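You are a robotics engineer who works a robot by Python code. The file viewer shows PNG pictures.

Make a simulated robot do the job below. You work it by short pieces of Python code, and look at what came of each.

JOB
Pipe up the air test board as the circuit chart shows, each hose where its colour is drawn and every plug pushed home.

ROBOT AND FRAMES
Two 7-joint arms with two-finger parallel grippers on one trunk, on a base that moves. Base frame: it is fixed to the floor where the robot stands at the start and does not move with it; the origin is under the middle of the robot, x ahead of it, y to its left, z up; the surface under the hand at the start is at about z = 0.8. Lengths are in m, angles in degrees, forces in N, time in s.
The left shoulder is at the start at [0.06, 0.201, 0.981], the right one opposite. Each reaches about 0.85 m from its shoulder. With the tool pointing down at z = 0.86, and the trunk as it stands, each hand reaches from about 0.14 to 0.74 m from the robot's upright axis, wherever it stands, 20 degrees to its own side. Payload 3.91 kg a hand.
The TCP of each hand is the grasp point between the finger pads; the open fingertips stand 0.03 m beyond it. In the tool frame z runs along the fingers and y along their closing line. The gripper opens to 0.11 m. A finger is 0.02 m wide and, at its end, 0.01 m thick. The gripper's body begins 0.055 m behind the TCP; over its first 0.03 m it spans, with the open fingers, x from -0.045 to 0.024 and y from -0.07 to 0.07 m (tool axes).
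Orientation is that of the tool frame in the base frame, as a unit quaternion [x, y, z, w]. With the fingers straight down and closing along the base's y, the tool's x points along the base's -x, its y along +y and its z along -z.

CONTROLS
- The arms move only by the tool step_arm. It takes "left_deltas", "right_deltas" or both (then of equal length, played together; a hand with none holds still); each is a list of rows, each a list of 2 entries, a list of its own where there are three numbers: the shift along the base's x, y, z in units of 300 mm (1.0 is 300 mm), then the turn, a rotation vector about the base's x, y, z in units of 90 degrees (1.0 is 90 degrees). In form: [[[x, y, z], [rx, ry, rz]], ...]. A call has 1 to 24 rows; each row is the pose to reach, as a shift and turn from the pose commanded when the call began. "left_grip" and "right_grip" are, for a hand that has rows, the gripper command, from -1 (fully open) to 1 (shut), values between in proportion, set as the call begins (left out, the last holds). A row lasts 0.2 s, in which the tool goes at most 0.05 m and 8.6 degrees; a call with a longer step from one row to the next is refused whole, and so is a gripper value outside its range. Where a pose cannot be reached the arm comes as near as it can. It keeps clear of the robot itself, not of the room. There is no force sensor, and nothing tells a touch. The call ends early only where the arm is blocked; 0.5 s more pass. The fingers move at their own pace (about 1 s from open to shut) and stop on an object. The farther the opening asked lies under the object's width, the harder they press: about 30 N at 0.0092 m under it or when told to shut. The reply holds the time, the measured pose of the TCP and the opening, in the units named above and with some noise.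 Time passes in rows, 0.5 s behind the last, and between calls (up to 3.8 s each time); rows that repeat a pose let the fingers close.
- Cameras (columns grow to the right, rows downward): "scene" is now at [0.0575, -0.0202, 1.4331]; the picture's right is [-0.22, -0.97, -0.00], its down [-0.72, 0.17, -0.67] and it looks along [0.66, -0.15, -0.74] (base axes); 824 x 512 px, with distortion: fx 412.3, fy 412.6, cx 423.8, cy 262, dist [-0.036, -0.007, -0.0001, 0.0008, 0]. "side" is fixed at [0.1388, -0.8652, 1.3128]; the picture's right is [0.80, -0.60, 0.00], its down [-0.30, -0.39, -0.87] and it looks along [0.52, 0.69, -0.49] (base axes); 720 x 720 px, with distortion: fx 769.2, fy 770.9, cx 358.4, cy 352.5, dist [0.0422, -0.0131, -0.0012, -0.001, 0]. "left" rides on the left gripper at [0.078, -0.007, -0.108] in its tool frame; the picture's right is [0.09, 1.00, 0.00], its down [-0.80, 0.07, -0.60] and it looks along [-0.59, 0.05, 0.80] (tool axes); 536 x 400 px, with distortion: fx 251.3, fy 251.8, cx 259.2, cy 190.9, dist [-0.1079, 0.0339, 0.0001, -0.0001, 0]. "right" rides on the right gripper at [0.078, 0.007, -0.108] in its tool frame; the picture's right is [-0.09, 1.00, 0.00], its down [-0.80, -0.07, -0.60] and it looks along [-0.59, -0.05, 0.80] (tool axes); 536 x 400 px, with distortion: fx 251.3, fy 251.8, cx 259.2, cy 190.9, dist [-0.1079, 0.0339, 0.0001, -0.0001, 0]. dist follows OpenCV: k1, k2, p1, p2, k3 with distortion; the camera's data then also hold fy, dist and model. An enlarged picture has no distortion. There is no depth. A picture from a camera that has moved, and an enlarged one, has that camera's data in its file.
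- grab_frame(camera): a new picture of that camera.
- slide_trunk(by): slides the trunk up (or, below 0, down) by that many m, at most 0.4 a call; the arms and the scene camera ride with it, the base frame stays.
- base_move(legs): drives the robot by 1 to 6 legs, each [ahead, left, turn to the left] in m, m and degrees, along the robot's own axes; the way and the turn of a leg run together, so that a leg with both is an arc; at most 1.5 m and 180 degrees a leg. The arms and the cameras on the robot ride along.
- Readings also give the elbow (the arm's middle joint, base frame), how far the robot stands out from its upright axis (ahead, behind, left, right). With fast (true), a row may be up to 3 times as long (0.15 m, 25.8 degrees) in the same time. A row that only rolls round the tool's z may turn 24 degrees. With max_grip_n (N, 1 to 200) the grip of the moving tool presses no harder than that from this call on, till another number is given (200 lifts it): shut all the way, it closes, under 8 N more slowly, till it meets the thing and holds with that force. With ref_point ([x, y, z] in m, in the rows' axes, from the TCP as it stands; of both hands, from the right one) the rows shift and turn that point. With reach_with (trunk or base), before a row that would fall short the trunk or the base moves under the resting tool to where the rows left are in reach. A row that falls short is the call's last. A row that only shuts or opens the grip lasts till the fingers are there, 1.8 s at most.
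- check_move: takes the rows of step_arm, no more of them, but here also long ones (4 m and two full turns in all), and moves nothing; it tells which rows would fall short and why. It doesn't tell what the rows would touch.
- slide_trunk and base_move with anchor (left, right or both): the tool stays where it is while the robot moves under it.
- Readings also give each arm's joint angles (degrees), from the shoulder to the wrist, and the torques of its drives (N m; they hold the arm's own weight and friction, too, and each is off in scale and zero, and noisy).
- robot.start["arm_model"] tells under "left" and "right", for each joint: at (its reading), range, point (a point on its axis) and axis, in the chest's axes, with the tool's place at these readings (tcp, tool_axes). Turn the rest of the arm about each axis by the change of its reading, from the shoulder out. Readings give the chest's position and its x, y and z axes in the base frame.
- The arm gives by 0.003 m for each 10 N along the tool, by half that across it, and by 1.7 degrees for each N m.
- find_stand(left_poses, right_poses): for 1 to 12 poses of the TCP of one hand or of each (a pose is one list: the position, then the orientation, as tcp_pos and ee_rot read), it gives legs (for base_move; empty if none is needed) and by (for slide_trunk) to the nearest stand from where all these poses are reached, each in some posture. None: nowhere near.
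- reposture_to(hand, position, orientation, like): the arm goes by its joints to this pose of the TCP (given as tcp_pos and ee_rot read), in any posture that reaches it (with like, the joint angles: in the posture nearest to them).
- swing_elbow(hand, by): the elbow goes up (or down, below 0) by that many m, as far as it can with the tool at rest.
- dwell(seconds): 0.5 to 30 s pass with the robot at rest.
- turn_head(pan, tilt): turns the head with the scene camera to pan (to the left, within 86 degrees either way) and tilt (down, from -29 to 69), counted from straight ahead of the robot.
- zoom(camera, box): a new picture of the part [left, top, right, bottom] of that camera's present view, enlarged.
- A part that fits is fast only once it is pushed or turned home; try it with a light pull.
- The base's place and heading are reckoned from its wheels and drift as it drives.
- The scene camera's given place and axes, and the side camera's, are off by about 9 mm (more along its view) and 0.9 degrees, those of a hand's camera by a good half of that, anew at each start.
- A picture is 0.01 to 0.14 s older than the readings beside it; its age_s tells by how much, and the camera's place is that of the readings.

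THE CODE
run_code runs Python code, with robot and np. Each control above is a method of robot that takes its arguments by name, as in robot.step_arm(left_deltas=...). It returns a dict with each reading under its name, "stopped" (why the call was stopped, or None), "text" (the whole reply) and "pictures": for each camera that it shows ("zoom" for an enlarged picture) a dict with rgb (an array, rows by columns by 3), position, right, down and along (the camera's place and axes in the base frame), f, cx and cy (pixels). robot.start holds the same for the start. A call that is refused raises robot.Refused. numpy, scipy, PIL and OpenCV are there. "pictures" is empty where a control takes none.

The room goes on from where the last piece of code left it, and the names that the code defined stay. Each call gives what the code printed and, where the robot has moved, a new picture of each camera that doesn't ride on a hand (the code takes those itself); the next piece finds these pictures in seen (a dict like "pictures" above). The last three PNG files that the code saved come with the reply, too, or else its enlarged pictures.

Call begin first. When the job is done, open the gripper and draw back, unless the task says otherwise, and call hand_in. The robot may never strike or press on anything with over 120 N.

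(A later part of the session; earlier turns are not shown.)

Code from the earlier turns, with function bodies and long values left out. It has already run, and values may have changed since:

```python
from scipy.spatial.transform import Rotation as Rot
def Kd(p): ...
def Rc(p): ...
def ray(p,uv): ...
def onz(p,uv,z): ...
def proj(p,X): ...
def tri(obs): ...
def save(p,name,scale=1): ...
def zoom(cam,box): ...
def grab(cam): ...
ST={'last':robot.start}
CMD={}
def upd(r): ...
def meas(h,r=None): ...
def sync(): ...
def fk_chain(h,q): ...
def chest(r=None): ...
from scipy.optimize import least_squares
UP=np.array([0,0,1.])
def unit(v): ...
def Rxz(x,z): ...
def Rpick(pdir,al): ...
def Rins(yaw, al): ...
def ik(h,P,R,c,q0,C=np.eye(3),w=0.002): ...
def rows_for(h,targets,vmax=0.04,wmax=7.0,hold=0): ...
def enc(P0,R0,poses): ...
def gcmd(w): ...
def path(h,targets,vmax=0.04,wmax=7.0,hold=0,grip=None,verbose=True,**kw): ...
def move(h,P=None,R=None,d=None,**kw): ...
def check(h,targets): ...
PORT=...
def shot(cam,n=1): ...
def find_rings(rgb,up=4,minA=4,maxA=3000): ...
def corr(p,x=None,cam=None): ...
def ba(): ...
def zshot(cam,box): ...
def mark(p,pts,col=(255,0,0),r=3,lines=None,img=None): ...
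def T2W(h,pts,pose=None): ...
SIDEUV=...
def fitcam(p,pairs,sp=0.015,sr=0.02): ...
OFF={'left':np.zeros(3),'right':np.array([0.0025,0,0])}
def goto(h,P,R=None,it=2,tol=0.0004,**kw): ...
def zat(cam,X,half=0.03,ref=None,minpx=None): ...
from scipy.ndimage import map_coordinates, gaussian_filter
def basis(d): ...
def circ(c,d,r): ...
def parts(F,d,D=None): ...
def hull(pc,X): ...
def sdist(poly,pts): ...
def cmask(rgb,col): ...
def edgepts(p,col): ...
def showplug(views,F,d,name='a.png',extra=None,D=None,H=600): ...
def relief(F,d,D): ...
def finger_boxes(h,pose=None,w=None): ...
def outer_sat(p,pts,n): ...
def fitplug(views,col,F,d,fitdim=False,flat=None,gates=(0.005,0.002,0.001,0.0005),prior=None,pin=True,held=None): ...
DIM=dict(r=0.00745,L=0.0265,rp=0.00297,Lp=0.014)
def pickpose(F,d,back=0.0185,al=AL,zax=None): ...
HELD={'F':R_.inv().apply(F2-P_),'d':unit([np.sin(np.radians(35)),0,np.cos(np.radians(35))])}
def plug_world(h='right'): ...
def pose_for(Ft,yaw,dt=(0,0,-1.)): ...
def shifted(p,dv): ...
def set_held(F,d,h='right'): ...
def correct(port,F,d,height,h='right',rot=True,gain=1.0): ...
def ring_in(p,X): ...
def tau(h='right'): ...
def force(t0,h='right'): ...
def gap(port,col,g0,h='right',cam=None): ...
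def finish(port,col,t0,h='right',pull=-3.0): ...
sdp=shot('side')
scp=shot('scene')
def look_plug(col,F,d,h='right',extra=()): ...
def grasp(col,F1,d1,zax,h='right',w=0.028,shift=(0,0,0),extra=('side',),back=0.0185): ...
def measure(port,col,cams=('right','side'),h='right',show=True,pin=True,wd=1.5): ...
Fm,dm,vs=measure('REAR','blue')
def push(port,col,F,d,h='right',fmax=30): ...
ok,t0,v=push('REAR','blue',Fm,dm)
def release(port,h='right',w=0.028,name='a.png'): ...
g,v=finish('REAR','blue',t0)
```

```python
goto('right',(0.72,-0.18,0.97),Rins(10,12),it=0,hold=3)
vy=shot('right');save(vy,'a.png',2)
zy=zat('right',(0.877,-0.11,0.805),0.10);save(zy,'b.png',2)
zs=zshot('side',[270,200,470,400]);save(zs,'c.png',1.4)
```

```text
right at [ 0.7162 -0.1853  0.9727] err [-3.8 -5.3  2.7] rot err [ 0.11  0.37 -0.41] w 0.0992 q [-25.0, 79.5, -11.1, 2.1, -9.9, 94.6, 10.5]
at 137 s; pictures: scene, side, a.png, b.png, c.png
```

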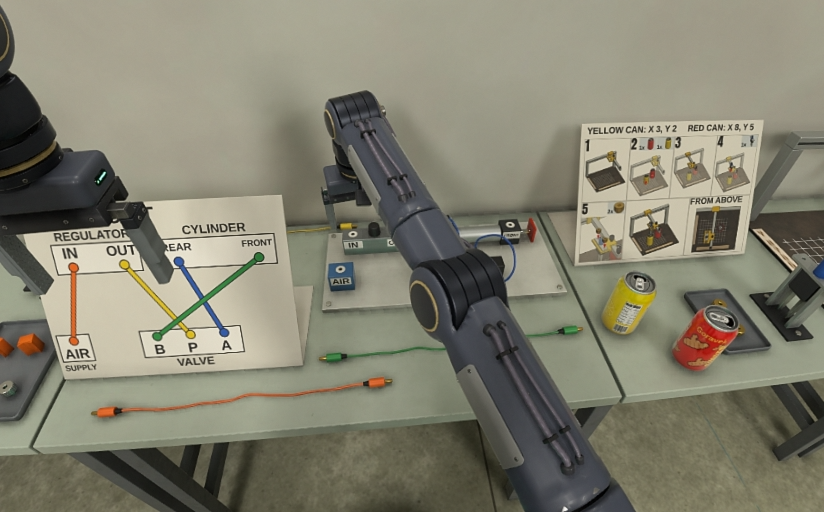

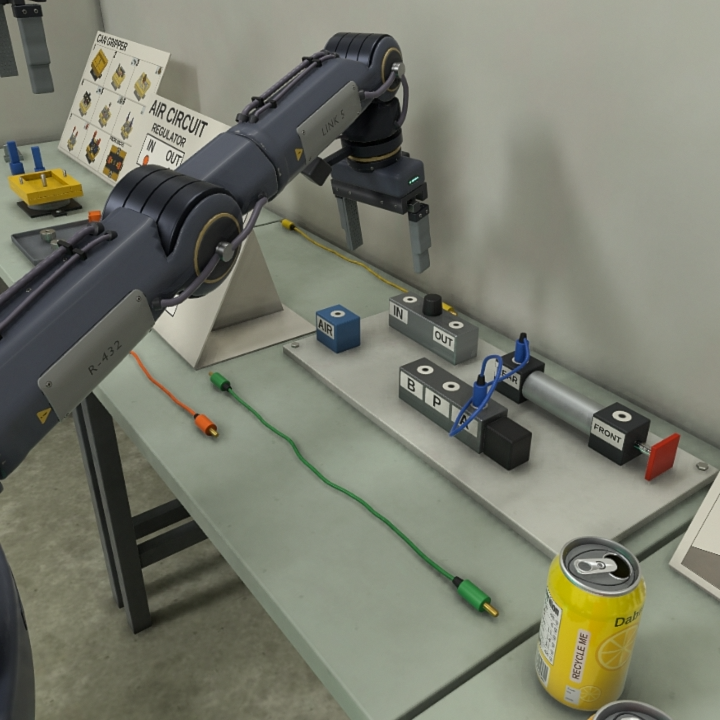

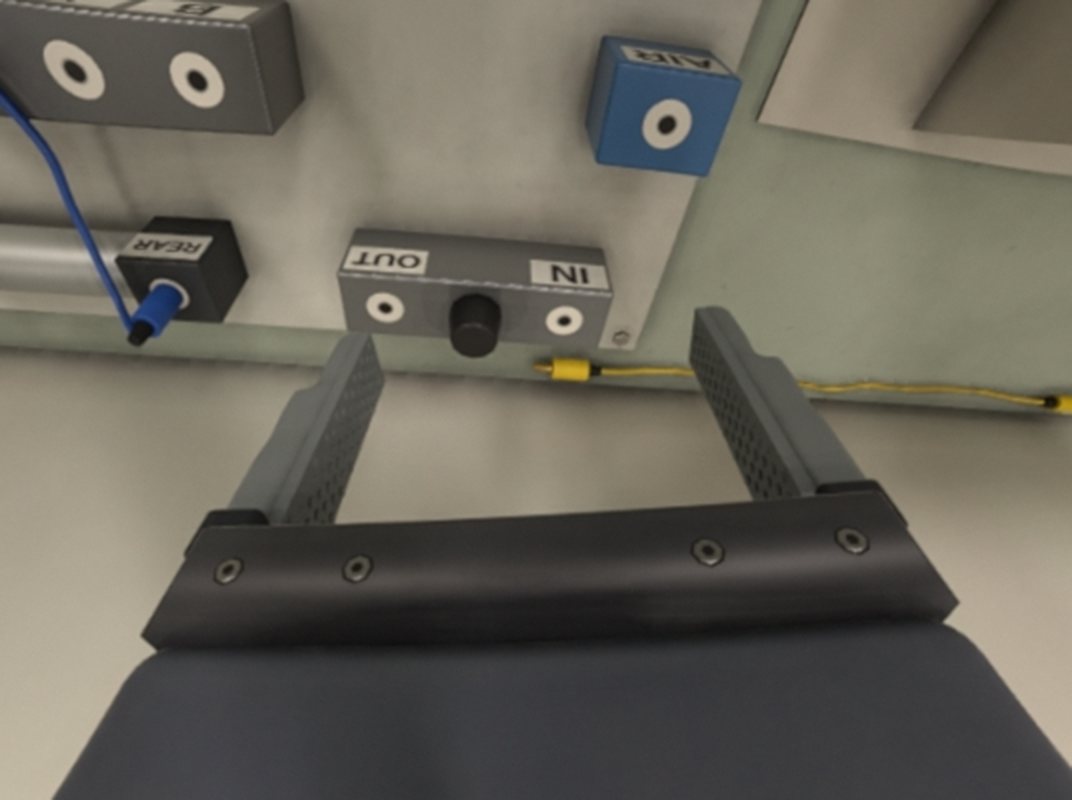

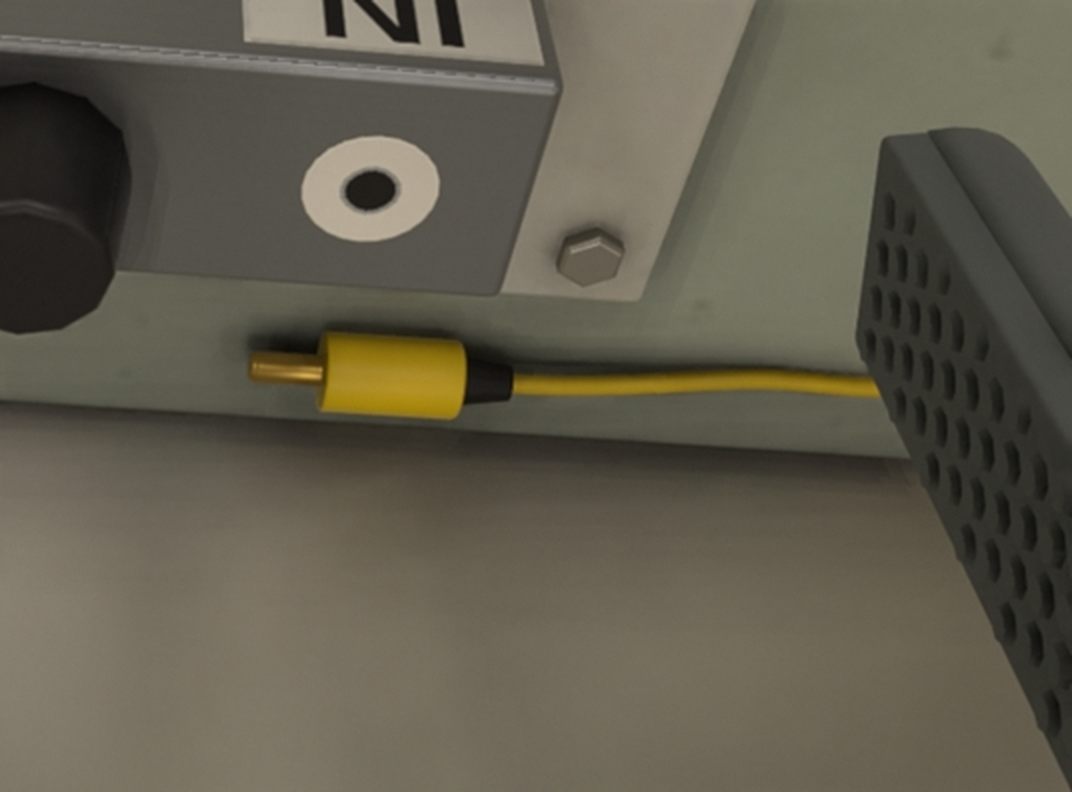

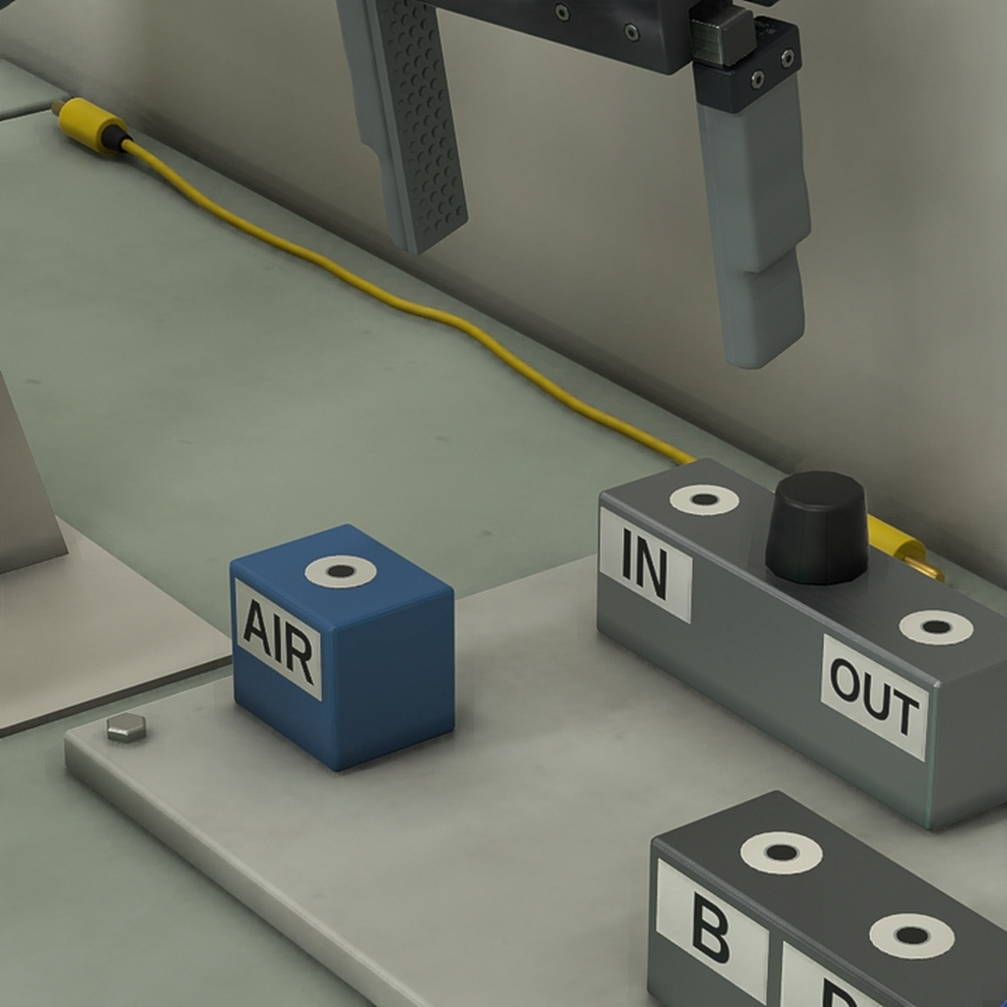

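```python
goto('right',(0.66,-0.22,1.0),Rins(10,15),it=0,hold=1)
c1=corr(zy);c2=corr(zs);c0=corr(vy)
print('plug',onz(c1,(125,184),0.8075),onz(c1,(162,186),0.8075),onz(c1,(232,190),0.8075),onz(c1,(256,192),0.8075))
print('hose hand',[onz(c1,uv,0.802)[:2] for uv in[(300,193),(370,189),(435,193)]],[onz(c0,np.array(uv)/2,0.802)[:2] for uv in[(810,387),(870,387),(940,392),(1000,396),(1040,402)]])
print('edge hand',[onz(c1,uv,0.8)[:2] for uv in[(0,200),(150,210),(300,219),(450,228)]])
print('board corner',onz(c1,(320,150),0.812))
print('hose side',[onz(c2,np.array(uv)/1.4,0.802)[:2] for uv in[(690,462),(590,412),(520,367),(462,324),(400,305),(325,263),(225,215),(170,175)]])
print('left plug',onz(c2,np.array((85,122))/1.4,0.8075))
print('edge side',[onz(c2,np.array(uv)/1.4,0.8)[:2] for uv in[(0,57),(200,177),(400,284),(600,390),(780,480),(1000,600)]])
print('chart base',onz(c0,(379,61),0.802),onz(c0,(535,88),0.802),onz(c0,(457,63),0.803))
print('knob',tri([(c1,(15,134)),(c2,np.array((820,485))/1.4)]))
```

```text
right at [ 0.657  -0.2271  1.0028] err [-3.  -7.1  2.8] rot err [ 0.25  0.03 -0.48] w 0.0992 q [-30.4, 50.5, -12.8, 52.8, -12.1, 70.4, 14.0]
plug [ 0.8697 -0.1644  0.8075] [ 0.87   -0.1504  0.8075] [ 0.8706 -0.1237  0.8075] [ 0.8711 -0.1143  0.8075]
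hose hand [array([ 0.8763, -0.0952]), array([ 0.8725, -0.0685]), array([ 0.8732, -0.0424])] [array([0.8844, 0.0624]), array([0.8814, 0.116 ]), array([0.8838, 0.186 ]), array([0.8857, 0.2487]), array([0.8914, 0.2953])]
edge hand [array([ 0.8893, -0.2115]), array([ 0.8916, -0.152 ]), array([ 0.8934, -0.0909]), array([ 0.8953, -0.028 ])]
board corner [ 0.8436 -0.0973  0.812 ]
hose side [array([ 0.8722, -0.0524]), array([ 0.872 , -0.0037]), array([0.8769, 0.0384]), array([0.8842, 0.0787]), array([0.8779, 0.105 ]), array([0.8802, 0.1516]), array([0.8791, 0.2111]), array([0.8863, 0.2569])]
left plug [0.8847 0.3113 0.8075]
edge side [array([0.9102, 0.4136]), array([0.8966, 0.2526]), array([0.892 , 0.1238]), array([0.8884, 0.011 ]), array([ 0.8882, -0.0766]), array([ 0.8834, -0.1776])]
chart base [ 0.6914 -0.0673  0.802 ] [0.7008 0.1269 0.802 ] [0.6836 0.0161 0.803 ]
knob (array([ 0.7836, -0.2042,  0.8759]), [np.float64(0.0006622326402478084), np.float64(0.0006622326402481177)])
at 138 s; pictures: scene, side
```

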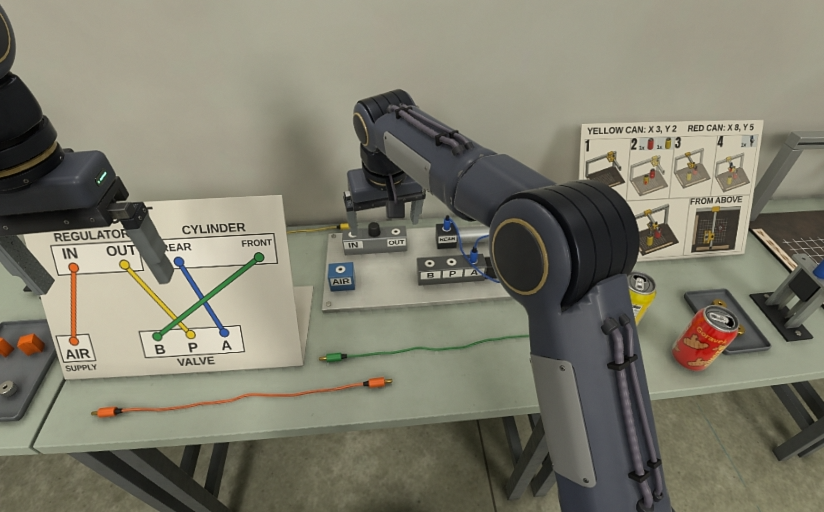

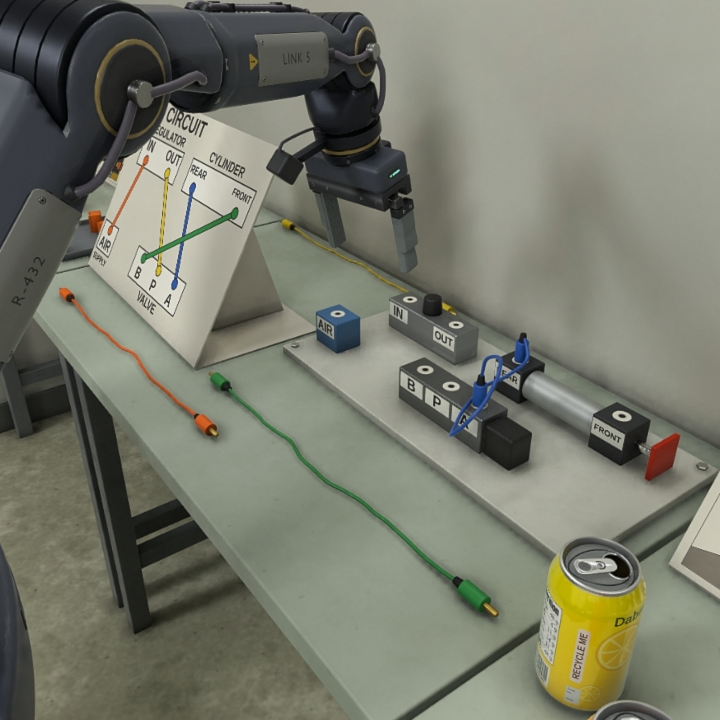

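```python
sync();OFF['right']=np.zeros(3)
move('right',(0.48,-0.42,1.12),Rins(0,20),hold=2)
A_=zshot('side',[330,20,720,410]);B_=zshot('scene',[270,60,580,252]);L_=shot('left');Rr=shot('right')
def edge_x(y): return 0.8916+0.031*(y+0.152)
def wallimg(p,off,ys,zs):
    Y,Z=np.meshgrid(ys,zs);X=np.stack([edge_x(Y)+off,Y,Z],-1).reshape(-1,3);u=proj(corr(p),X)
    g=p['rgb'].astype(np.float32).mean(2)
    return map_coordinates(g,[u[:,1],u[:,0]],order=1,cval=np.nan).reshape(Y.shape)
ys=np.arange(0.05,-0.55,-0.001);zs=np.arange(1.15,0.80,-0.001)
def bp(I): 
    I=np.log(np.nan_to_num(I,nan=np.nanmean(I))+1);return gaussian_filter(I,3)-gaussian_filter(I,15)
ims=[np.clip(128+bp(wallimg(p,0.0,ys,zs))*9000,0,255).astype(np.uint8) for p in(A_,B_)]
save(np.vstack(ims),'a.png',1.5); save(A_,'b.png'); save(B_,'c.png')
```

```text
right [ 0.4782 -0.4205  1.1198] err mm [-1.8 -0.5 -0.2] deg 0.4 w 0.0992 q [-35.7, 3.8, -19.0, 90.4, -24.1, 73.0, 17.8]
at 140 s; pictures: scene, side, a.png, b.png, c.png
```

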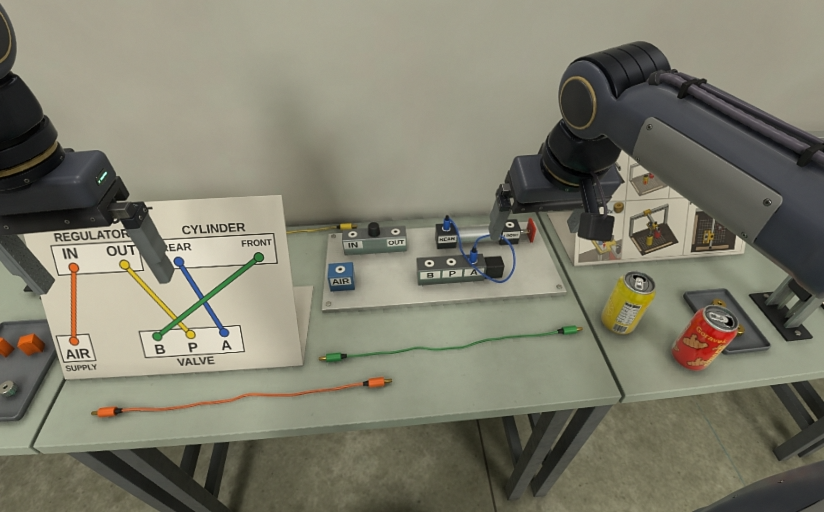

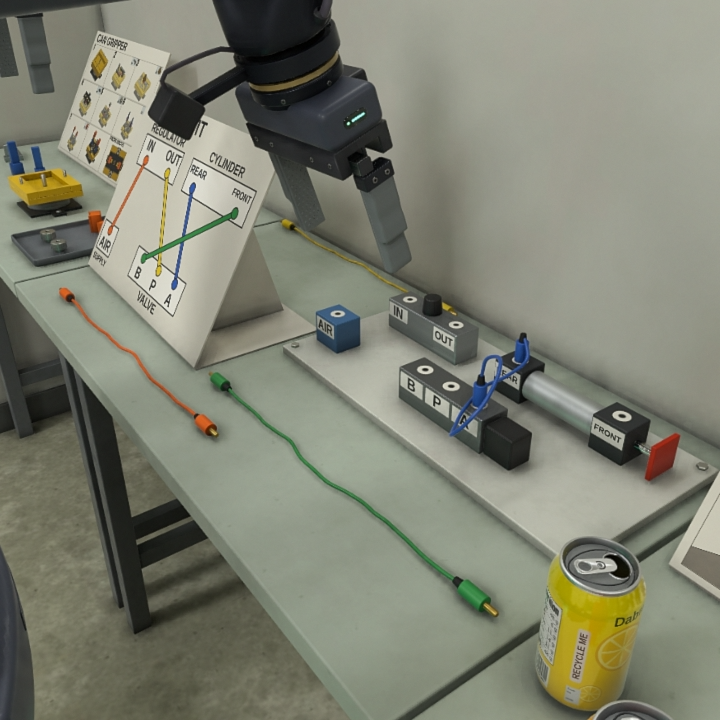

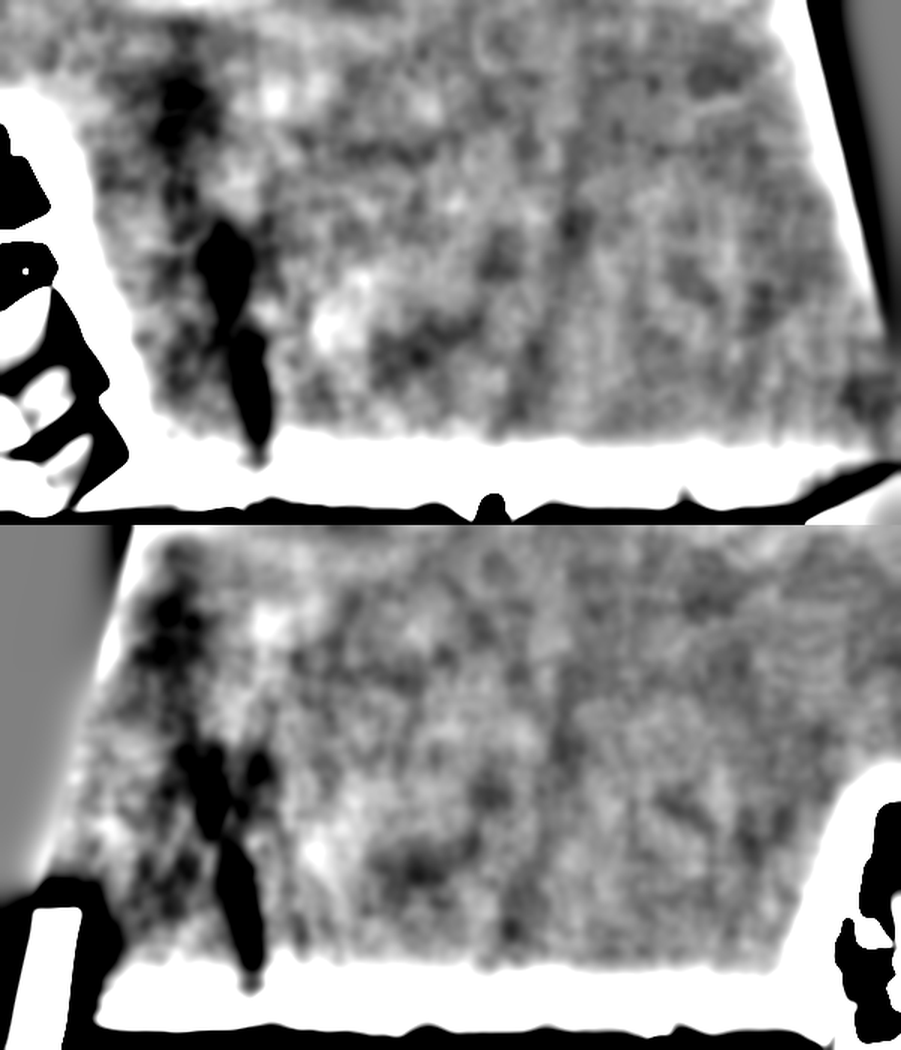

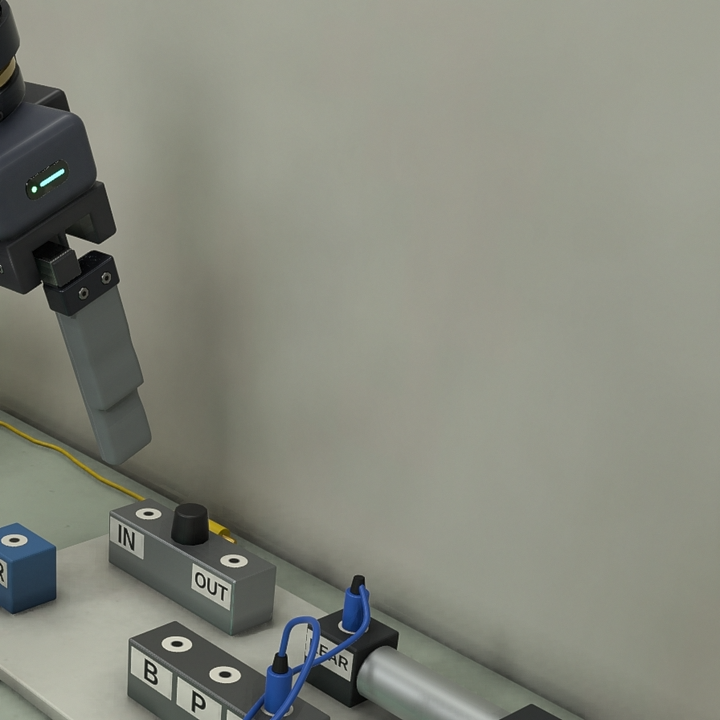

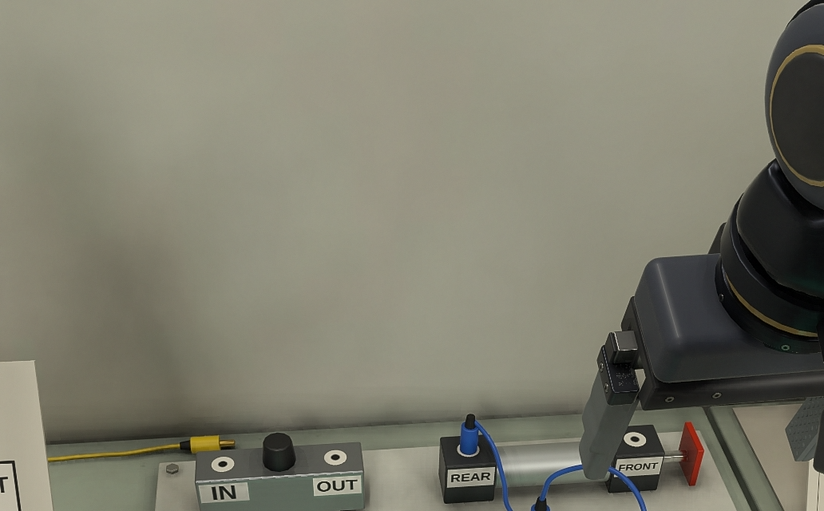

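```python
ys=np.arange(0.0,-0.50,-0.002);zs=np.arange(1.14,0.82,-0.002)
def bp2(I):
    I=np.log(np.nan_to_num(I,nan=np.nanmean(I))+1);return gaussian_filter(I,1.5)-gaussian_filter(I,7)
for off in np.arange(-0.004,0.024,0.002):
    a=bp2(wallimg(A_,off,ys,zs))[15:-25,45:-40];b=bp2(wallimg(B_,off,ys,zs))[15:-25,45:-40]
    print(round(off,3),round(np.corrcoef(a.ravel(),b.ravel())[0,1],3))
print('chart TR',tri([(corr(scp),(282,195)),(corr(sdp),(284,149))]),'chart FR',onz(corr(scp),(303,366),0.8),'TL', onz(corr(sdp),(157,96),1.065))
```

```text
-0.004 0.698
-0.002 0.766
0.0 0.826
0.002 0.868
0.004 0.898
0.006 0.905
0.008 0.892
0.01 0.856
0.012 0.809
0.014 0.748
0.016 0.67
0.018 0.592
0.02 0.509
0.022 0.435
chart TR (array([ 0.6497, -0.0693,  1.0647]), [np.float64(0.0010773613130165558), np.float64(0.0010773613130166519)]) chart FR [ 0.4999 -0.0599  0.8   ] TL [0.6671 0.3269 1.065 ]
at 140 s; pictures: none, as the robot has not moved
```

```python
def boxpts(x,y,z,n=4):
    g=np.array(np.meshgrid(np.linspace(*x,n),np.linspace(*y,n),np.linspace(*z,n))).reshape(3,-1).T;return g
def grip_pts(w):
    a=w/2;P={}
    P['fing']=np.vstack([boxpts((-0.01,0.01),(s*a,s*(a+0.01)),(0.003,0.03),3) for s in(1,-1)]+[boxpts((-0.01,0.01),(s*a,s*(a+0.015)),(-0.055,0.003),3) for s in(1,-1)])
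    P['body']=np.vstack([boxpts((-0.025,0.025),(-0.064,0.064),(-0.112,-0.055),6),boxpts((-0.047,-0.02),(-0.03,0.03),(-0.11,-0.055))])
    P['cam']=boxpts((0.062,0.112),(-0.016,0.03),(-0.145,-0.095))
    return P
def sd_box(X,lo,hi):
    lo,hi=np.array(lo),np.array(hi);q=np.maximum(lo-X,X-hi);return np.linalg.norm(np.maximum(q,0),axis=1)+np.minimum(q.max(1),0)
def sd_chart(X):
    a=np.array([0.4999,-0.0599,0.8]);b=np.array([0.6497,-0.0693,1.0647]);u=unit(b-a);yv=unit([0.031,1,0]);yv=unit(yv-u*(yv@u));n=np.cross(u,yv)
    L=np.stack([(X-a)@u,(X-a)@yv,(X-a)@n],1)
    return np.minimum.reduce([sd_box(L,(0,-0.003,-0.004),(np.linalg.norm(b-a),0.41,0.004)),sd_box(X,(0.5,-0.067,0.79),(0.70,0.35,0.805)),sd_box(X,(0.56,0.01,0.79),(0.69,0.3,0.93))])
OBST={'wall':lambda X:edge_x(X[:,1])+0.0055-X[:,0],'board':lambda X:sd_box(X,(0.608,-0.6,0.7),(0.845,-0.09,0.812)),
 'AIR':lambda X:sd_box(X,(0.66,-0.152,0.8),(0.70,-0.112,0.856)),'REG':lambda X:np.minimum(sd_box(X,(0.763,-0.272,0.8),(0.802,-0.138,0.856)),sd_box(X,(0.77,-0.218,0.8),(0.797,-0.19,0.878))),
 'valve':lambda X:sd_box(X,(0.655,-0.46,0.8),(0.692,-0.29,0.856)),'blue':lambda X:np.minimum(sd_box(X,(0.66,-0.415,0.8),(0.685,-0.39,0.93)),sd_box(X,(0.76,-0.53,0.8),(0.797,-0.345,0.895))),'chart':sd_chart}
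def clear(P,R,w,q=None,c=None,h='right',C=np.eye(3)):
    out={}
    G={k:(R.apply(v)+P,0) for k,v in grip_pts(w).items()}
    G['flange']=(R.apply(np.array([[0,0,z] for z in(-0.14,-0.16,-0.18)]))+P,0.042);G['wrist']=(R.apply(np.array([[0,0,-0.205]]))+P,0.058)
    if q is not None:
        pts=fk_chain(h,q)[2]@C.T+c;G['fore']=(np.linspace(pts[3],pts[5],12),0.06);G['upper']=(np.linspace(pts[1],pts[3],10),0.07)
    for k,(X,r) in G.items():
        for o,f in OBST.items(): out[(k,o)]=float(f(X).min()-r)
        if k!='fing': out[(k,'table')]=float((X[X[:,0]>0.33][:,2].min() if (X[:,0]>0.33).any() else 9)-r-0.8)
    return out
def hose_pose(yh,yaw,pit,w,behind=0.005,xh=0.8728,zt=0.7997):
    R=Rins(yaw,pit);cor=np.array([0.01,-w/2,0.03])  # inner lowest corner of the right (far) finger
    return np.array([xh+behind,yh,zt])-R.apply(cor),R
for yh in(-0.06,-0.04,-0.02,0.0):
  for yaw,pit in[(35,40),(40,45),(45,45),(45,50),(50,50),(55,50),(55,55),(60,55)]:
    P,R=hose_pose(yh,yaw,pit,0.026);cl=clear(P,R,0.026);ks=sorted(cl,key=cl.get)[:4]
    print(yh,yaw,pit,np.round(R.apply([0,0,-0.205])+P,3),[(k,round(cl[k]*1000)) for k in ks])
```

```text
-0.06 35 40 [ 0.753 -0.132  0.986] [(('cam', 'REG'), -1), (('fing', 'wall'), 4), (('cam', 'AIR'), 6), (('body', 'wall'), 14)]
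-0.06 40 45 [ 0.748 -0.152  0.973] [(('cam', 'REG'), -12), (('cam', 'AIR'), 1), (('cam', 'board'), 4), (('fing', 'wall'), 5)]
-0.06 45 45 [ 0.756 -0.163  0.973] [(('cam', 'REG'), -16), (('cam', 'board'), 4), (('fing', 'wall'), 5), (('body', 'wall'), 9)]
-0.06 45 50 [ 0.746 -0.174  0.958] [(('cam', 'REG'), -18), (('cam', 'board'), -10), (('cam', 'table'), 2), (('fing', 'wall'), 6)]
-0.06 50 50 [ 0.756 -0.185  0.958] [(('cam', 'REG'), -18), (('cam', 'board'), -10), (('cam', 'table'), 2), (('fing', 'wall'), 6)]
-0.06 55 50 [ 0.768 -0.195  0.958] [(('cam', 'REG'), -17), (('cam', 'board'), -10), (('cam', 'table'), 2), (('body', 'wall'), 3)]
-0.06 55 55 [ 0.76  -0.206  0.943] [(('cam', 'board'), -24), (('cam', 'REG'), -19), (('cam', 'table'), -12), (('flange', 'REG'), -3)]
-0.06 60 55 [ 0.773 -0.215  0.943] [(('cam', 'board'), -24), (('cam', 'REG'), -19), (('cam', 'table'), -12), (('flange', 'REG'), -7)]
-0.04 35 40 [ 0.753 -0.112  0.986] [(('fing', 'wall'), 5), (('cam', 'AIR'), 7), (('cam', 'REG'), 12), (('body', 'wall'), 15)]
-0.04 40 45 [ 0.748 -0.132  0.973] [(('cam', 'REG'), 0), (('cam', 'AIR'), 0), (('cam', 'board'), 4), (('fing', 'wall'), 6)]
-0.04 45 45 [ 0.756 -0.143  0.973] [(('cam', 'REG'), -9), (('cam', 'board'), 4), (('fing', 'wall'), 6), (('cam', 'AIR'), 9)]
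-0.04 45 50 [ 0.746 -0.154  0.958] [(('cam', 'REG'), -10), (('cam', 'board'), -10), (('cam', 'table'), 2), (('cam', 'AIR'), 6)]
-0.04 50 50 [ 0.756 -0.165  0.958] [(('cam', 'REG'), -18), (('cam', 'board'), -10), (('cam', 'table'), 2), (('fing', 'wall'), 7)]
-0.04 55 50 [ 0.768 -0.175  0.958] [(('cam', 'REG'), -17), (('cam', 'board'), -10), (('cam', 'table'), 2), (('body', 'wall'), 3)]
-0.04 55 55 [ 0.76  -0.186  0.943] [(('cam', 'board'), -24), (('cam', 'REG'), -19), (('cam', 'table'), -12), (('body', 'wall'), 7)]
-0.04 60 55 [ 0.773 -0.195  0.943] [(('cam', 'board'), -24), (('cam', 'REG'), -19), (('cam', 'table'), -12), (('body', 'wall'), 1)]
-0.02 35 40 [ 0.753 -0.092  0.986] [(('fing', 'wall'), 5), (('cam', 'AIR'), 15), (('body', 'wall'), 15), (('cam', 'board'), 18)]
-0.02 40 45 [ 0.748 -0.112  0.973] [(('cam', 'AIR'), 0), (('cam', 'board'), 4), (('fing', 'wall'), 6), (('cam', 'REG'), 14)]
-0.02 45 45 [ 0.756 -0.123  0.973] [(('cam', 'REG'), 2), (('cam', 'board'), 4), (('fing', 'wall'), 6), (('cam', 'AIR'), 9)]
-0.02 45 50 [ 0.746 -0.134  0.958] [(('cam', 'board'), -10), (('cam', 'REG'), 0), (('cam', 'table'), 2), (('cam', 'AIR'), 6)]
-0.02 50 50 [ 0.756 -0.145  0.958] [(('cam', 'board'), -10), (('cam', 'REG'), -9), (('cam', 'table'), 2), (('fing', 'wall'), 8)]
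-0.02 55 50 [ 0.768 -0.155  0.958] [(('cam', 'REG'), -16), (('cam', 'board'), -10), (('cam', 'table'), 2), (('body', 'wall'), 4)]
-0.02 55 55 [ 0.76  -0.166  0.943] [(('cam', 'board'), -24), (('cam', 'REG'), -19), (('cam', 'table'), -12), (('body', 'wall'), 8)]
-0.02 60 55 [ 0.773 -0.175  0.943] [(('cam', 'board'), -24), (('cam', 'REG'), -19), (('cam', 'table'), -12), (('body', 'wall'), 2)]
0.0 35 40 [ 0.753 -0.072  0.986] [(('fing', 'wall'), 6), (('body', 'wall'), 16), (('cam', 'board'), 18), (('cam', 'AIR'), 23)]
0.0 40 45 [ 0.748 -0.092  0.973] [(('cam', 'board'), 4), (('fing', 'wall'), 7), (('cam', 'AIR'), 12), (('cam', 'table'), 16)]
0.0 45 45 [ 0.756 -0.103  0.973] [(('cam', 'board'), 4), (('fing', 'wall'), 7), (('cam', 'AIR'), 10), (('body', 'wall'), 11)]
0.0 45 50 [ 0.746 -0.114  0.958] [(('cam', 'board'), -10), (('cam', 'table'), 2), (('cam', 'AIR'), 6), (('fing', 'wall'), 8)]
0.0 50 50 [ 0.756 -0.125  0.958] [(('cam', 'board'), -10), (('cam', 'REG'), 1), (('cam', 'table'), 2), (('fing', 'wall'), 8)]
0.0 55 50 [ 0.768 -0.135  0.958] [(('cam', 'board'), -10), (('cam', 'REG'), -10), (('cam', 'table'), 2), (('body', 'wall'), 5)]
0.0 55 55 [ 0.76  -0.146  0.943] [(('cam', 'board'), -24), (('cam', 'REG'), -12), (('cam', 'table'), -12), (('body', 'wall'), 8)]
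0.0 60 55 [ 0.773 -0.155  0.943] [(('cam', 'board'), -24), (('cam', 'REG'), -18), (('cam', 'table'), -12), (('body', 'wall'), 3)]
at 140 s; pictures: none, as the robot has not moved
```

```python
def hose_pose2(yh,yaw,pit,w,behind=0.005,xh=0.8728,zt=0.7997):
    R=Rpick((np.cos(np.radians(yaw)),np.sin(np.radians(yaw))),90-pit);cor=np.array([-0.01,w/2,0.03])
    return np.array([xh+behind,yh,zt])-R.apply(cor),R
for yh in(-0.05,-0.03,-0.01,0.01):
  for yaw,pit in[(45,50),(50,50),(50,55),(55,55),(45,55)]:
    P,R=hose_pose2(yh,yaw,pit,0.026);cl=clear(P,R,0.026);ks=sorted(cl,key=cl.get)[:4]
    print(yh,yaw,pit,np.round(R.apply([0,0,-0.205])+P,3),[(k,round(cl[k]*1000)) for k in ks])
P,R=hose_pose2(-0.02,48,52,0.026)
for bx,by,bz in[(0.1,-0.21,0.98),(0.13,-0.21,0.98),(0.1,-0.21,1.1),(0.13,-0.21,1.1),(0.1,-0.15,0.98),(0.13,-0.15,1.08)]:
    c=np.array([bx,by,bz])
    for qs in([-30,65,-10,40,60,20,90],[-30,65,-10,40,-100,20,-100],[-30,65,-10,40,-30,30,160],[-30,65,-10,40,-30,30,-160]):
        q,e=ik('right',P,R,c,np.array(qs,float));cl=clear(P,R,0.026,q,c)
        print(c,np.round(q),round(e,3),round(cl[('fore','chart')],3),round(cl[('upper','table')],3))
```

```text
-0.05 45 50 [ 0.746 -0.164  0.958] [(('body', 'REG'), 5), (('fing', 'wall'), 6), (('body', 'board'), 14), (('body', 'wall'), 14)]
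-0.05 50 50 [ 0.756 -0.175  0.958] [(('body', 'REG'), 0), (('fing', 'wall'), 7), (('body', 'wall'), 9), (('body', 'board'), 14)]
-0.05 50 55 [ 0.748 -0.185  0.943] [(('body', 'REG'), -6), (('body', 'board'), 6), (('flange', 'REG'), 7), (('fing', 'wall'), 8)]
-0.05 55 55 [ 0.76  -0.196  0.943] [(('body', 'REG'), -6), (('flange', 'REG'), 4), (('body', 'board'), 6), (('body', 'wall'), 7)]
-0.05 45 55 [ 0.737 -0.173  0.943] [(('body', 'REG'), -6), (('body', 'board'), 6), (('fing', 'wall'), 7), (('flange', 'REG'), 7)]
-0.03 45 50 [ 0.746 -0.144  0.958] [(('body', 'REG'), 6), (('fing', 'wall'), 7), (('body', 'board'), 14), (('body', 'wall'), 15)]
-0.03 50 50 [ 0.756 -0.155  0.958] [(('body', 'REG'), 7), (('fing', 'wall'), 7), (('body', 'wall'), 9), (('body', 'board'), 14)]
-0.03 50 55 [ 0.748 -0.165  0.943] [(('body', 'REG'), 1), (('body', 'board'), 6), (('fing', 'wall'), 8), (('flange', 'REG'), 9)]
-0.03 55 55 [ 0.76  -0.176  0.943] [(('body', 'REG'), -2), (('body', 'board'), 6), (('body', 'wall'), 8), (('flange', 'REG'), 8)]
-0.03 45 55 [ 0.737 -0.153  0.943] [(('body', 'REG'), 0), (('body', 'board'), 6), (('fing', 'wall'), 8), (('flange', 'REG'), 12)]
-0.01 45 50 [ 0.746 -0.124  0.958] [(('fing', 'wall'), 8), (('body', 'board'), 15), (('body', 'wall'), 16), (('cam', 'wall'), 23)]
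-0.01 50 50 [ 0.756 -0.135  0.958] [(('fing', 'wall'), 8), (('body', 'wall'), 10), (('body', 'board'), 14), (('body', 'REG'), 18)]
-0.01 50 55 [ 0.748 -0.145  0.943] [(('body', 'board'), 6), (('fing', 'wall'), 9), (('body', 'REG'), 13), (('body', 'wall'), 14)]
-0.01 55 55 [ 0.76  -0.156  0.943] [(('body', 'board'), 6), (('body', 'wall'), 8), (('fing', 'wall'), 9), (('body', 'REG'), 14)]
-0.01 45 55 [ 0.737 -0.133  0.943] [(('body', 'board'), 7), (('fing', 'wall'), 9), (('body', 'table'), 18), (('body', 'REG'), 20)]
0.01 45 50 [ 0.746 -0.104  0.958] [(('fing', 'wall'), 8), (('body', 'wall'), 16), (('cam', 'wall'), 24), (('body', 'table'), 26)]
0.01 50 50 [ 0.756 -0.115  0.958] [(('fing', 'wall'), 9), (('body', 'wall'), 11), (('cam', 'wall'), 22), (('body', 'board'), 25)]
0.01 50 55 [ 0.748 -0.125  0.943] [(('fing', 'wall'), 9), (('body', 'wall'), 15), (('body', 'table'), 18), (('body', 'board'), 18)]
0.01 55 55 [ 0.76  -0.136  0.943] [(('body', 'wall'), 9), (('fing', 'wall'), 10), (('body', 'board'), 17), (('body', 'table'), 18)]
0.01 45 55 [ 0.737 -0.113  0.943] [(('fing', 'wall'), 9), (('body', 'table'), 18), (('body', 'wall'), 21), (('body', 'board'), 21)]
[ 0.1  -0.21  0.98] [-25.  97. -30.  10.  44.  38. 138.] 0.0 0.065 0.119
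[ 0.1  -0.21  0.98] [  -9.   93.   56.   37.  -90.   27. -169.] 0.336 0.062 0.113
[ 0.1  -0.21  0.98] [-21.  96.  16.  10.  -7.  37. 144.] 0.0 0.071 0.115
[ 0.1  -0.21  0.98] [  -9.   93.   56.   37.  -90.   27. -169.] 0.336 0.062 0.113
[ 0.13 -0.21  0.98] [-30.  86. -25.  35.  54.  28. 122.] 0.0 0.06 0.155
[ 0.13 -0.21  0.98] [  -7.   91.   57.   43.  -90.   29. -169.] 0.183 0.076 0.114
[ 0.13 -0.21  0.98] [-18.  85.  18.  35. -15.  23. 151.] 0.0 0.08 0.138
[ 0.13 -0.21  0.98] [  -7.   91.   57.   43.  -90.   29. -169.] 0.183 0.076 0.114
[ 0.1  -0.21  1.1 ] [-21. 110. -58.   5.  80.  30. 129.] 0.127 0.06 0.164
[ 0.1  -0.21  1.1 ] [ -20.  109.  -40.    5. -120.  -29.  -51.] 0.127 0.06 0.166
[ 0.1  -0.21  1.1 ] [-20. 109. -24.   5.  44.  29. 130.] 0.127 0.062 0.167
[ 0.1  -0.21  1.1 ] [  -9.  104.   49.   30.  -90.   16. -169.] 0.388 0.053 0.175
[ 0.13 -0.21  1.1 ] [-24. 101. -22.  23.  55.  24. 116.] 0.0 0.061 0.215
[ 0.13 -0.21  1.1 ] [ -25.  102.  -28.   23. -117.  -25.  -66.] 0.0 0.058 0.214
[ 0.13 -0.21  1.1 ] [-15. 101.  23.  23. -14.  20. 140.] 0.0 0.075 0.198
[ 0.13 -0.21  1.1 ] [  -7.  102.   49.   36.  -90.   18. -169.] 0.221 0.068 0.18
[ 0.1  -0.15  0.98] [-23.  85. -21.  32.  49.  32. 118.] 0.0 0.053 0.151
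[ 0.1  -0.15  0.98] [ -25.   86.  -29.   32. -120.  -34.  -64.] 0.0 0.048 0.159
[ 0.1  -0.15  0.98] [-12.  85.  22.  32. -12.  28. 141.] 0.0 0.072 0.139
[ 0.1  -0.15  0.98] [  -1.   88.   55.   47.  -90.   27. -169.] 0.311 0.061 0.117
[ 0.13 -0.15  1.08] [-19.  89. -13.  40.  61.  21.  96.] 0.0 0.055 0.229
[ 0.13 -0.15  1.08] [ -19.   89.  -10.   40. -122.  -20.  -83.] 0.0 0.056 0.229
[ 0.13 -0.15  1.08] [ -6.  91.  27.  40. -21.  15. 141.] 0.0 0.077 0.213
[ 0.13 -0.15  1.08] [   2.   95.   48.   48.  -90.   18. -169.] 0.182 0.071 0.182
at 140 s; pictures: none, as the robot has not moved
```

```python
r=upd(robot.base_move(legs=[[0.095,0.055,0]])); print(r['text']); sync()
def register(views):
    obs=[]
    for v in views:
        rs=find_rings(v['rgb']);pc=corr(v)
        for n,X in PORT.items():
            if n in DONE or not rs: continue
            uv=proj(pc,X)[0];d=[np.linalg.norm(c_-uv) for c_,s in rs];j=int(np.argmin(d))
            if d[j]<12: obs.append((pc,n,rs[j][0]))
    c0=np.array([0.73,-0.3,0.855])
    T=lambda x,X:Rot.from_rotvec([0,0,x[3]]).apply(X-c0)+c0+x[:3]
    s=least_squares(lambda x:np.r_[np.concatenate([proj(pc,T(x,PORT[n]))[0]-uv for pc,n,uv in obs]),x[2]/0.001],np.zeros(4),loss='soft_l1',x_scale=0.01)
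    print(len(obs),'shift mm',s.x[:3]*1000,'deg',np.degrees(s.x[3]),'rms',np.sqrt(np.mean(s.fun**2)))
    for n in PORT: PORT[n]=T(s.x,PORT[n])
    fitcam(shot('side'),[(PORT[n],uv) for n,uv in SIDEUV.items()])
    return s.x
DONE={'A','REAR'}
move('right',(0.66,-0.28,1.04),Rins(0,5),hold=3);va=shot('right')
move('right',(0.70,-0.24,1.0),Rins(30,15),hold=3);vb=shot('right')
REG1=register([va,vb]);save(np.hstack([va['rgb'],vb['rgb']]),'a.png',1.5)
```

```text
t: 142.0
left_tcp_pos: [0.5002, 0.116, 1.1798]
left_ee_rot: [0.001, 1.0, -0.001, -0.002]
left_grip_width: 0.1098
left_joint angles: [-17.8, 2.1, -4.3, 75.9, -20.1, 105.9, 8.6]
left_joint torques: [-3.24, -3.37, 1.53, -6.79, 0.03, 0.09, 0.1]
left_elbow: [0.1996, 0.1617, 1.2983]
right_tcp_pos: [0.577, -0.3656, 1.1194]
right_ee_rot: [0.0, 0.985, -0.002, 0.17]
right_grip_width: 0.0992
right_joint angles: [-35.7, 3.9, -19.0, 90.3, -24.0, 73.1, 17.8]
right_joint torques: [-2.93, -4.9, 2.24, -6.01, -0.25, -0.22, 0.11]
right_elbow: [0.2076, -0.4539, 1.3028]
trunk travel left (down, up): [-0.426, 0.164]
robot x, y, heading: [0.1289, -0.1544, -0.5]
stands out: [0.47, 0.287, 0.381, 0.374]
chest position: [0.1315, -0.1519, 0.9815]
chest axes: [[1.0, -0.0014, -0.0016], [0.0014, 1.0, -0.0002], [0.0016, 0.0002, 1.0]]
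head pan, tilt: [-7.9, 45.0]
right [ 0.6602 -0.2792  1.0404] err mm [0.2 0.8 0.4] deg 0.18 w 0.0992 q [-30.0, 31.8, -17.2, 71.7, -11.8, 78.3, 16.9]
right [ 0.6997 -0.2401  1.0017] err mm [-0.3 -0.1  1.7] deg 0.25 w 0.0992 q [-23.8, 34.9, -8.4, 74.4, -11.9, 62.4, -10.6]
9 shift mm [1.2432 1.4114 0.0093] deg -0.1700570168154295 rms 0.584397410372637
side [10.408   0.8552 -6.2583] [0.1429 0.3794 0.8404] [ 0.1  0.   0.1  0.2 -0.  -0.1 -0.  -0.1 -0.  -0.  -0.3 -0.2  0.2 -0.1  0.   0.2]
at 145 s; pictures: scene, side, a.png
```

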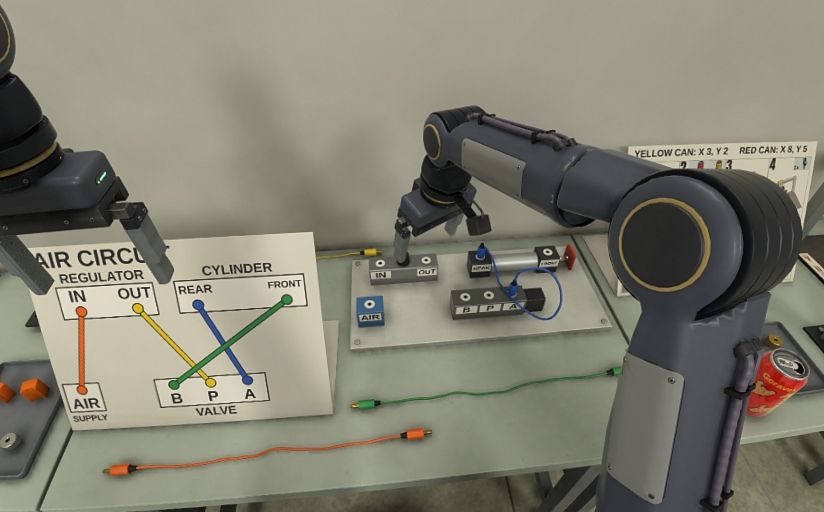

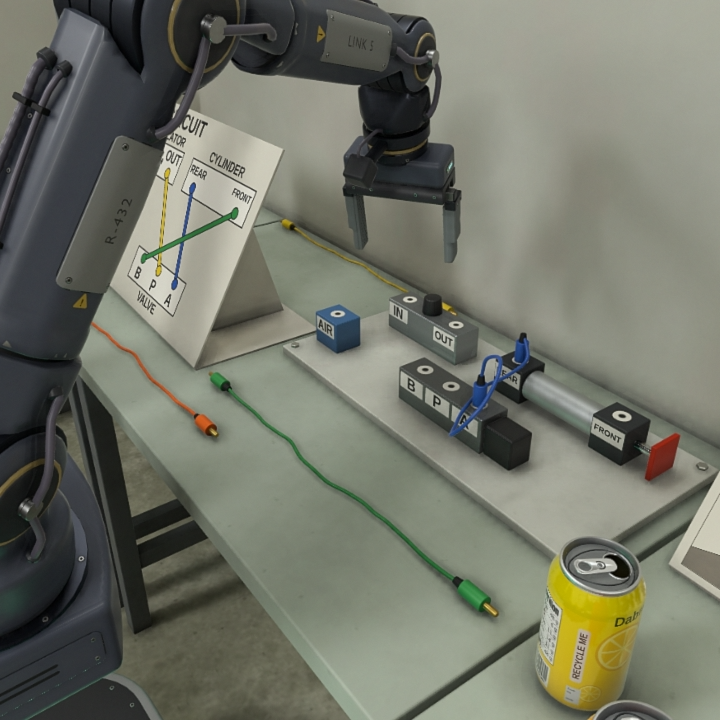

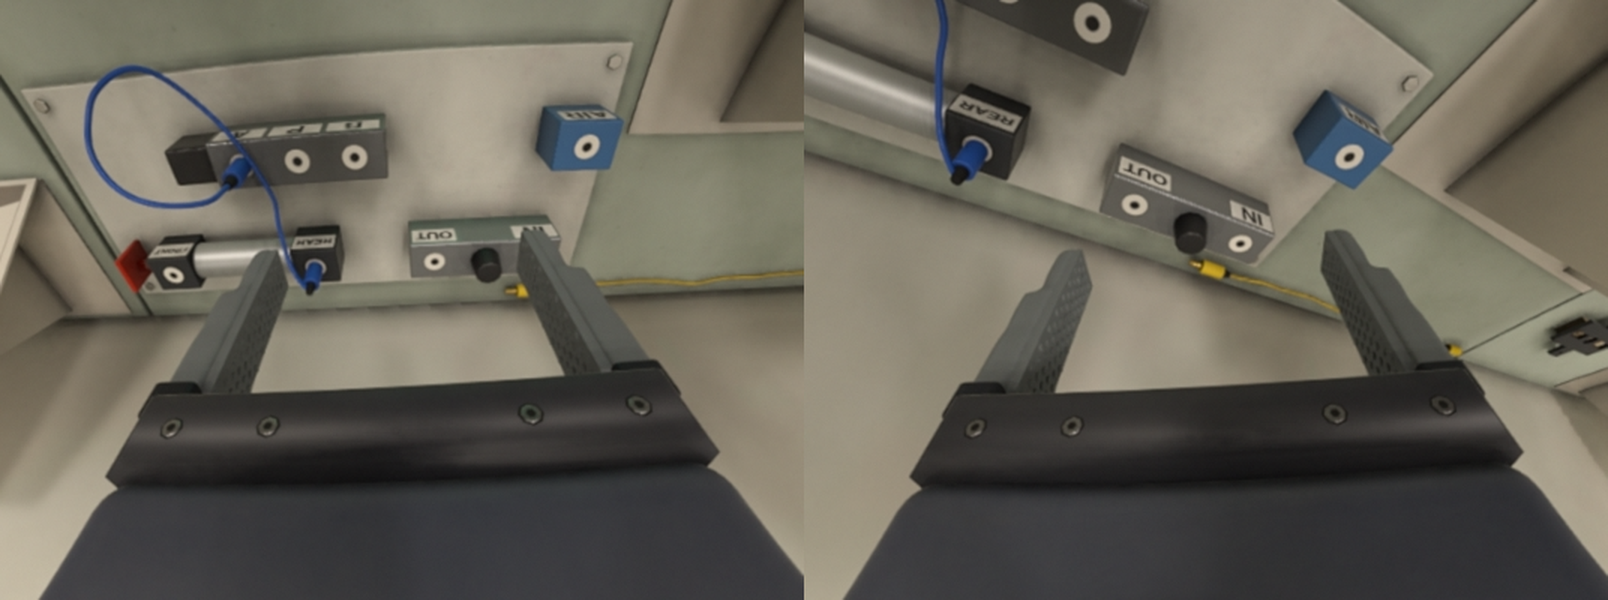

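```python
def simulate(h,targets,w,top=4):
    q=np.array(ST['last'][h+'_joint angles']);c,C=chest();worst={}
    for P,R in rows_for(h,targets,0.02,7):
        q,e=ik(h,P,R,c,q,C);cl=clear(P,R,w,q,c,h,C)
        if e>0.02: print('IK short',P,round(e,3),np.round(q))
        for k,v in cl.items(): worst[k]=min(worst.get(k,9),v)
    print('end q',np.round(q),[(k,round(worst[k]*1000)) for k in sorted(worst,key=worst.get)[:top]])
Ph,Rh=hose_pose2(-0.005,45,51,0.026,xh=0.8745)
T=[((0.68,-0.27,1.04),Rins(-40,5)),((0.70,-0.26,1.03),Rins(-110,-10)),((0.76,-0.18,1.0),Rh),(Ph+[-0.03,-0.02,0.10],Rh),(Ph+[-0.01,0,0.04],Rh)]
simulate('right',T,0.026);check('right',T+[(Ph,Rh)]);print(Ph)
```

```text
end q [-30.  75. -21.  48.  48.  24. 122.] [(('fing', 'wall'), 16), (('fore', 'chart'), 22), (('body', 'wall'), 25), (('cam', 'wall'), 34)]
every row is in reach
[ 0.8583 -0.0078  0.8264]
at 145 s; pictures: scene, side
```

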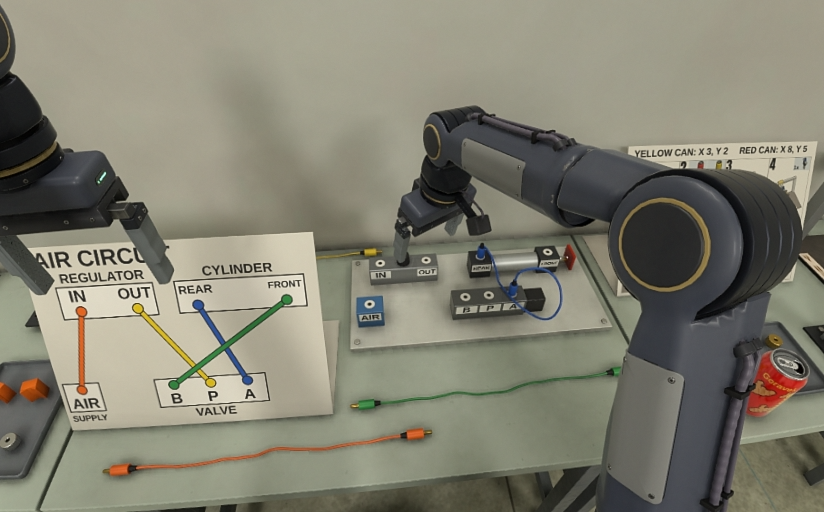

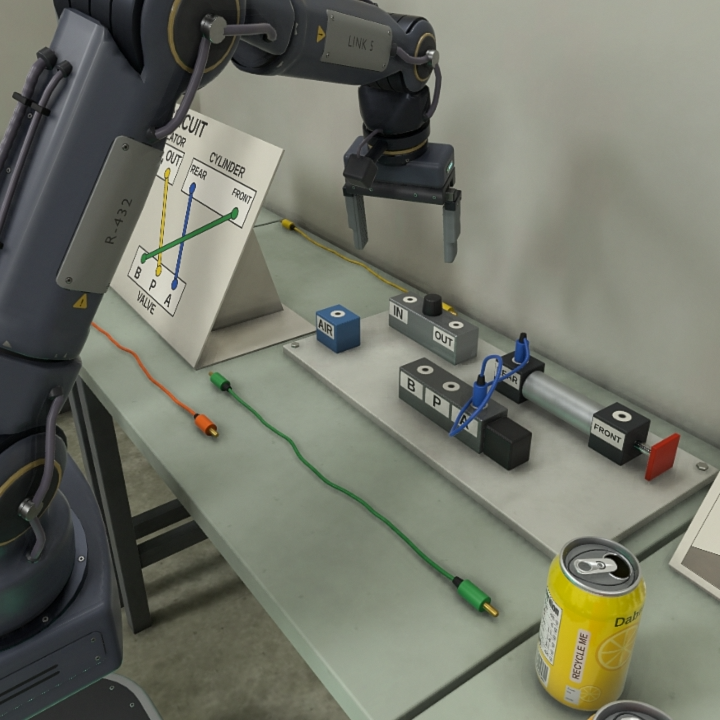

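```python
def now_clear(h='right',top=4):
    c,C=chest();cl=clear(*meas(h),ST['last'][h+'_grip_width'],np.array(ST['last'][h+'_joint angles']),c,h,C)
    print('elbow',ST['last'][h+'_elbow'],[(k,round(cl[k]*1000)) for k in sorted(cl,key=cl.get)[:top]]);return cl
path('right',T[:3],vmax=0.025,wmax=7,grip=gcmd(0.026));now_clear()
simulate('right',[(Ph+[-0.035,-0.04,0.10],Rh),(Ph+[-0.01,0,0.04],Rh),(Ph,Rh)],0.026,6)
```

```text
right [ 0.7581 -0.1788  0.9993] err mm [-1.9  1.2 -0.7] deg 0.31 w 0.0259 q [-27.1, 37.2, -20.7, 84.1, 46.5, 29.2, 108.1]
elbow [0.3711, -0.3564, 1.2645] [(('body', 'chart'), 90), (('fing', 'REG'), 95), (('fing', 'wall'), 101), (('body', 'wall'), 110)]
end q [-28.  80. -19.  44.  50.  23. 119.] [(('fing', 'wall'), 6), (('body', 'wall'), 15), (('body', 'board'), 16), (('fore', 'chart'), 22), (('cam', 'wall'), 24), (('body', 'table'), 24)]
at 152 s; pictures: scene, side
```

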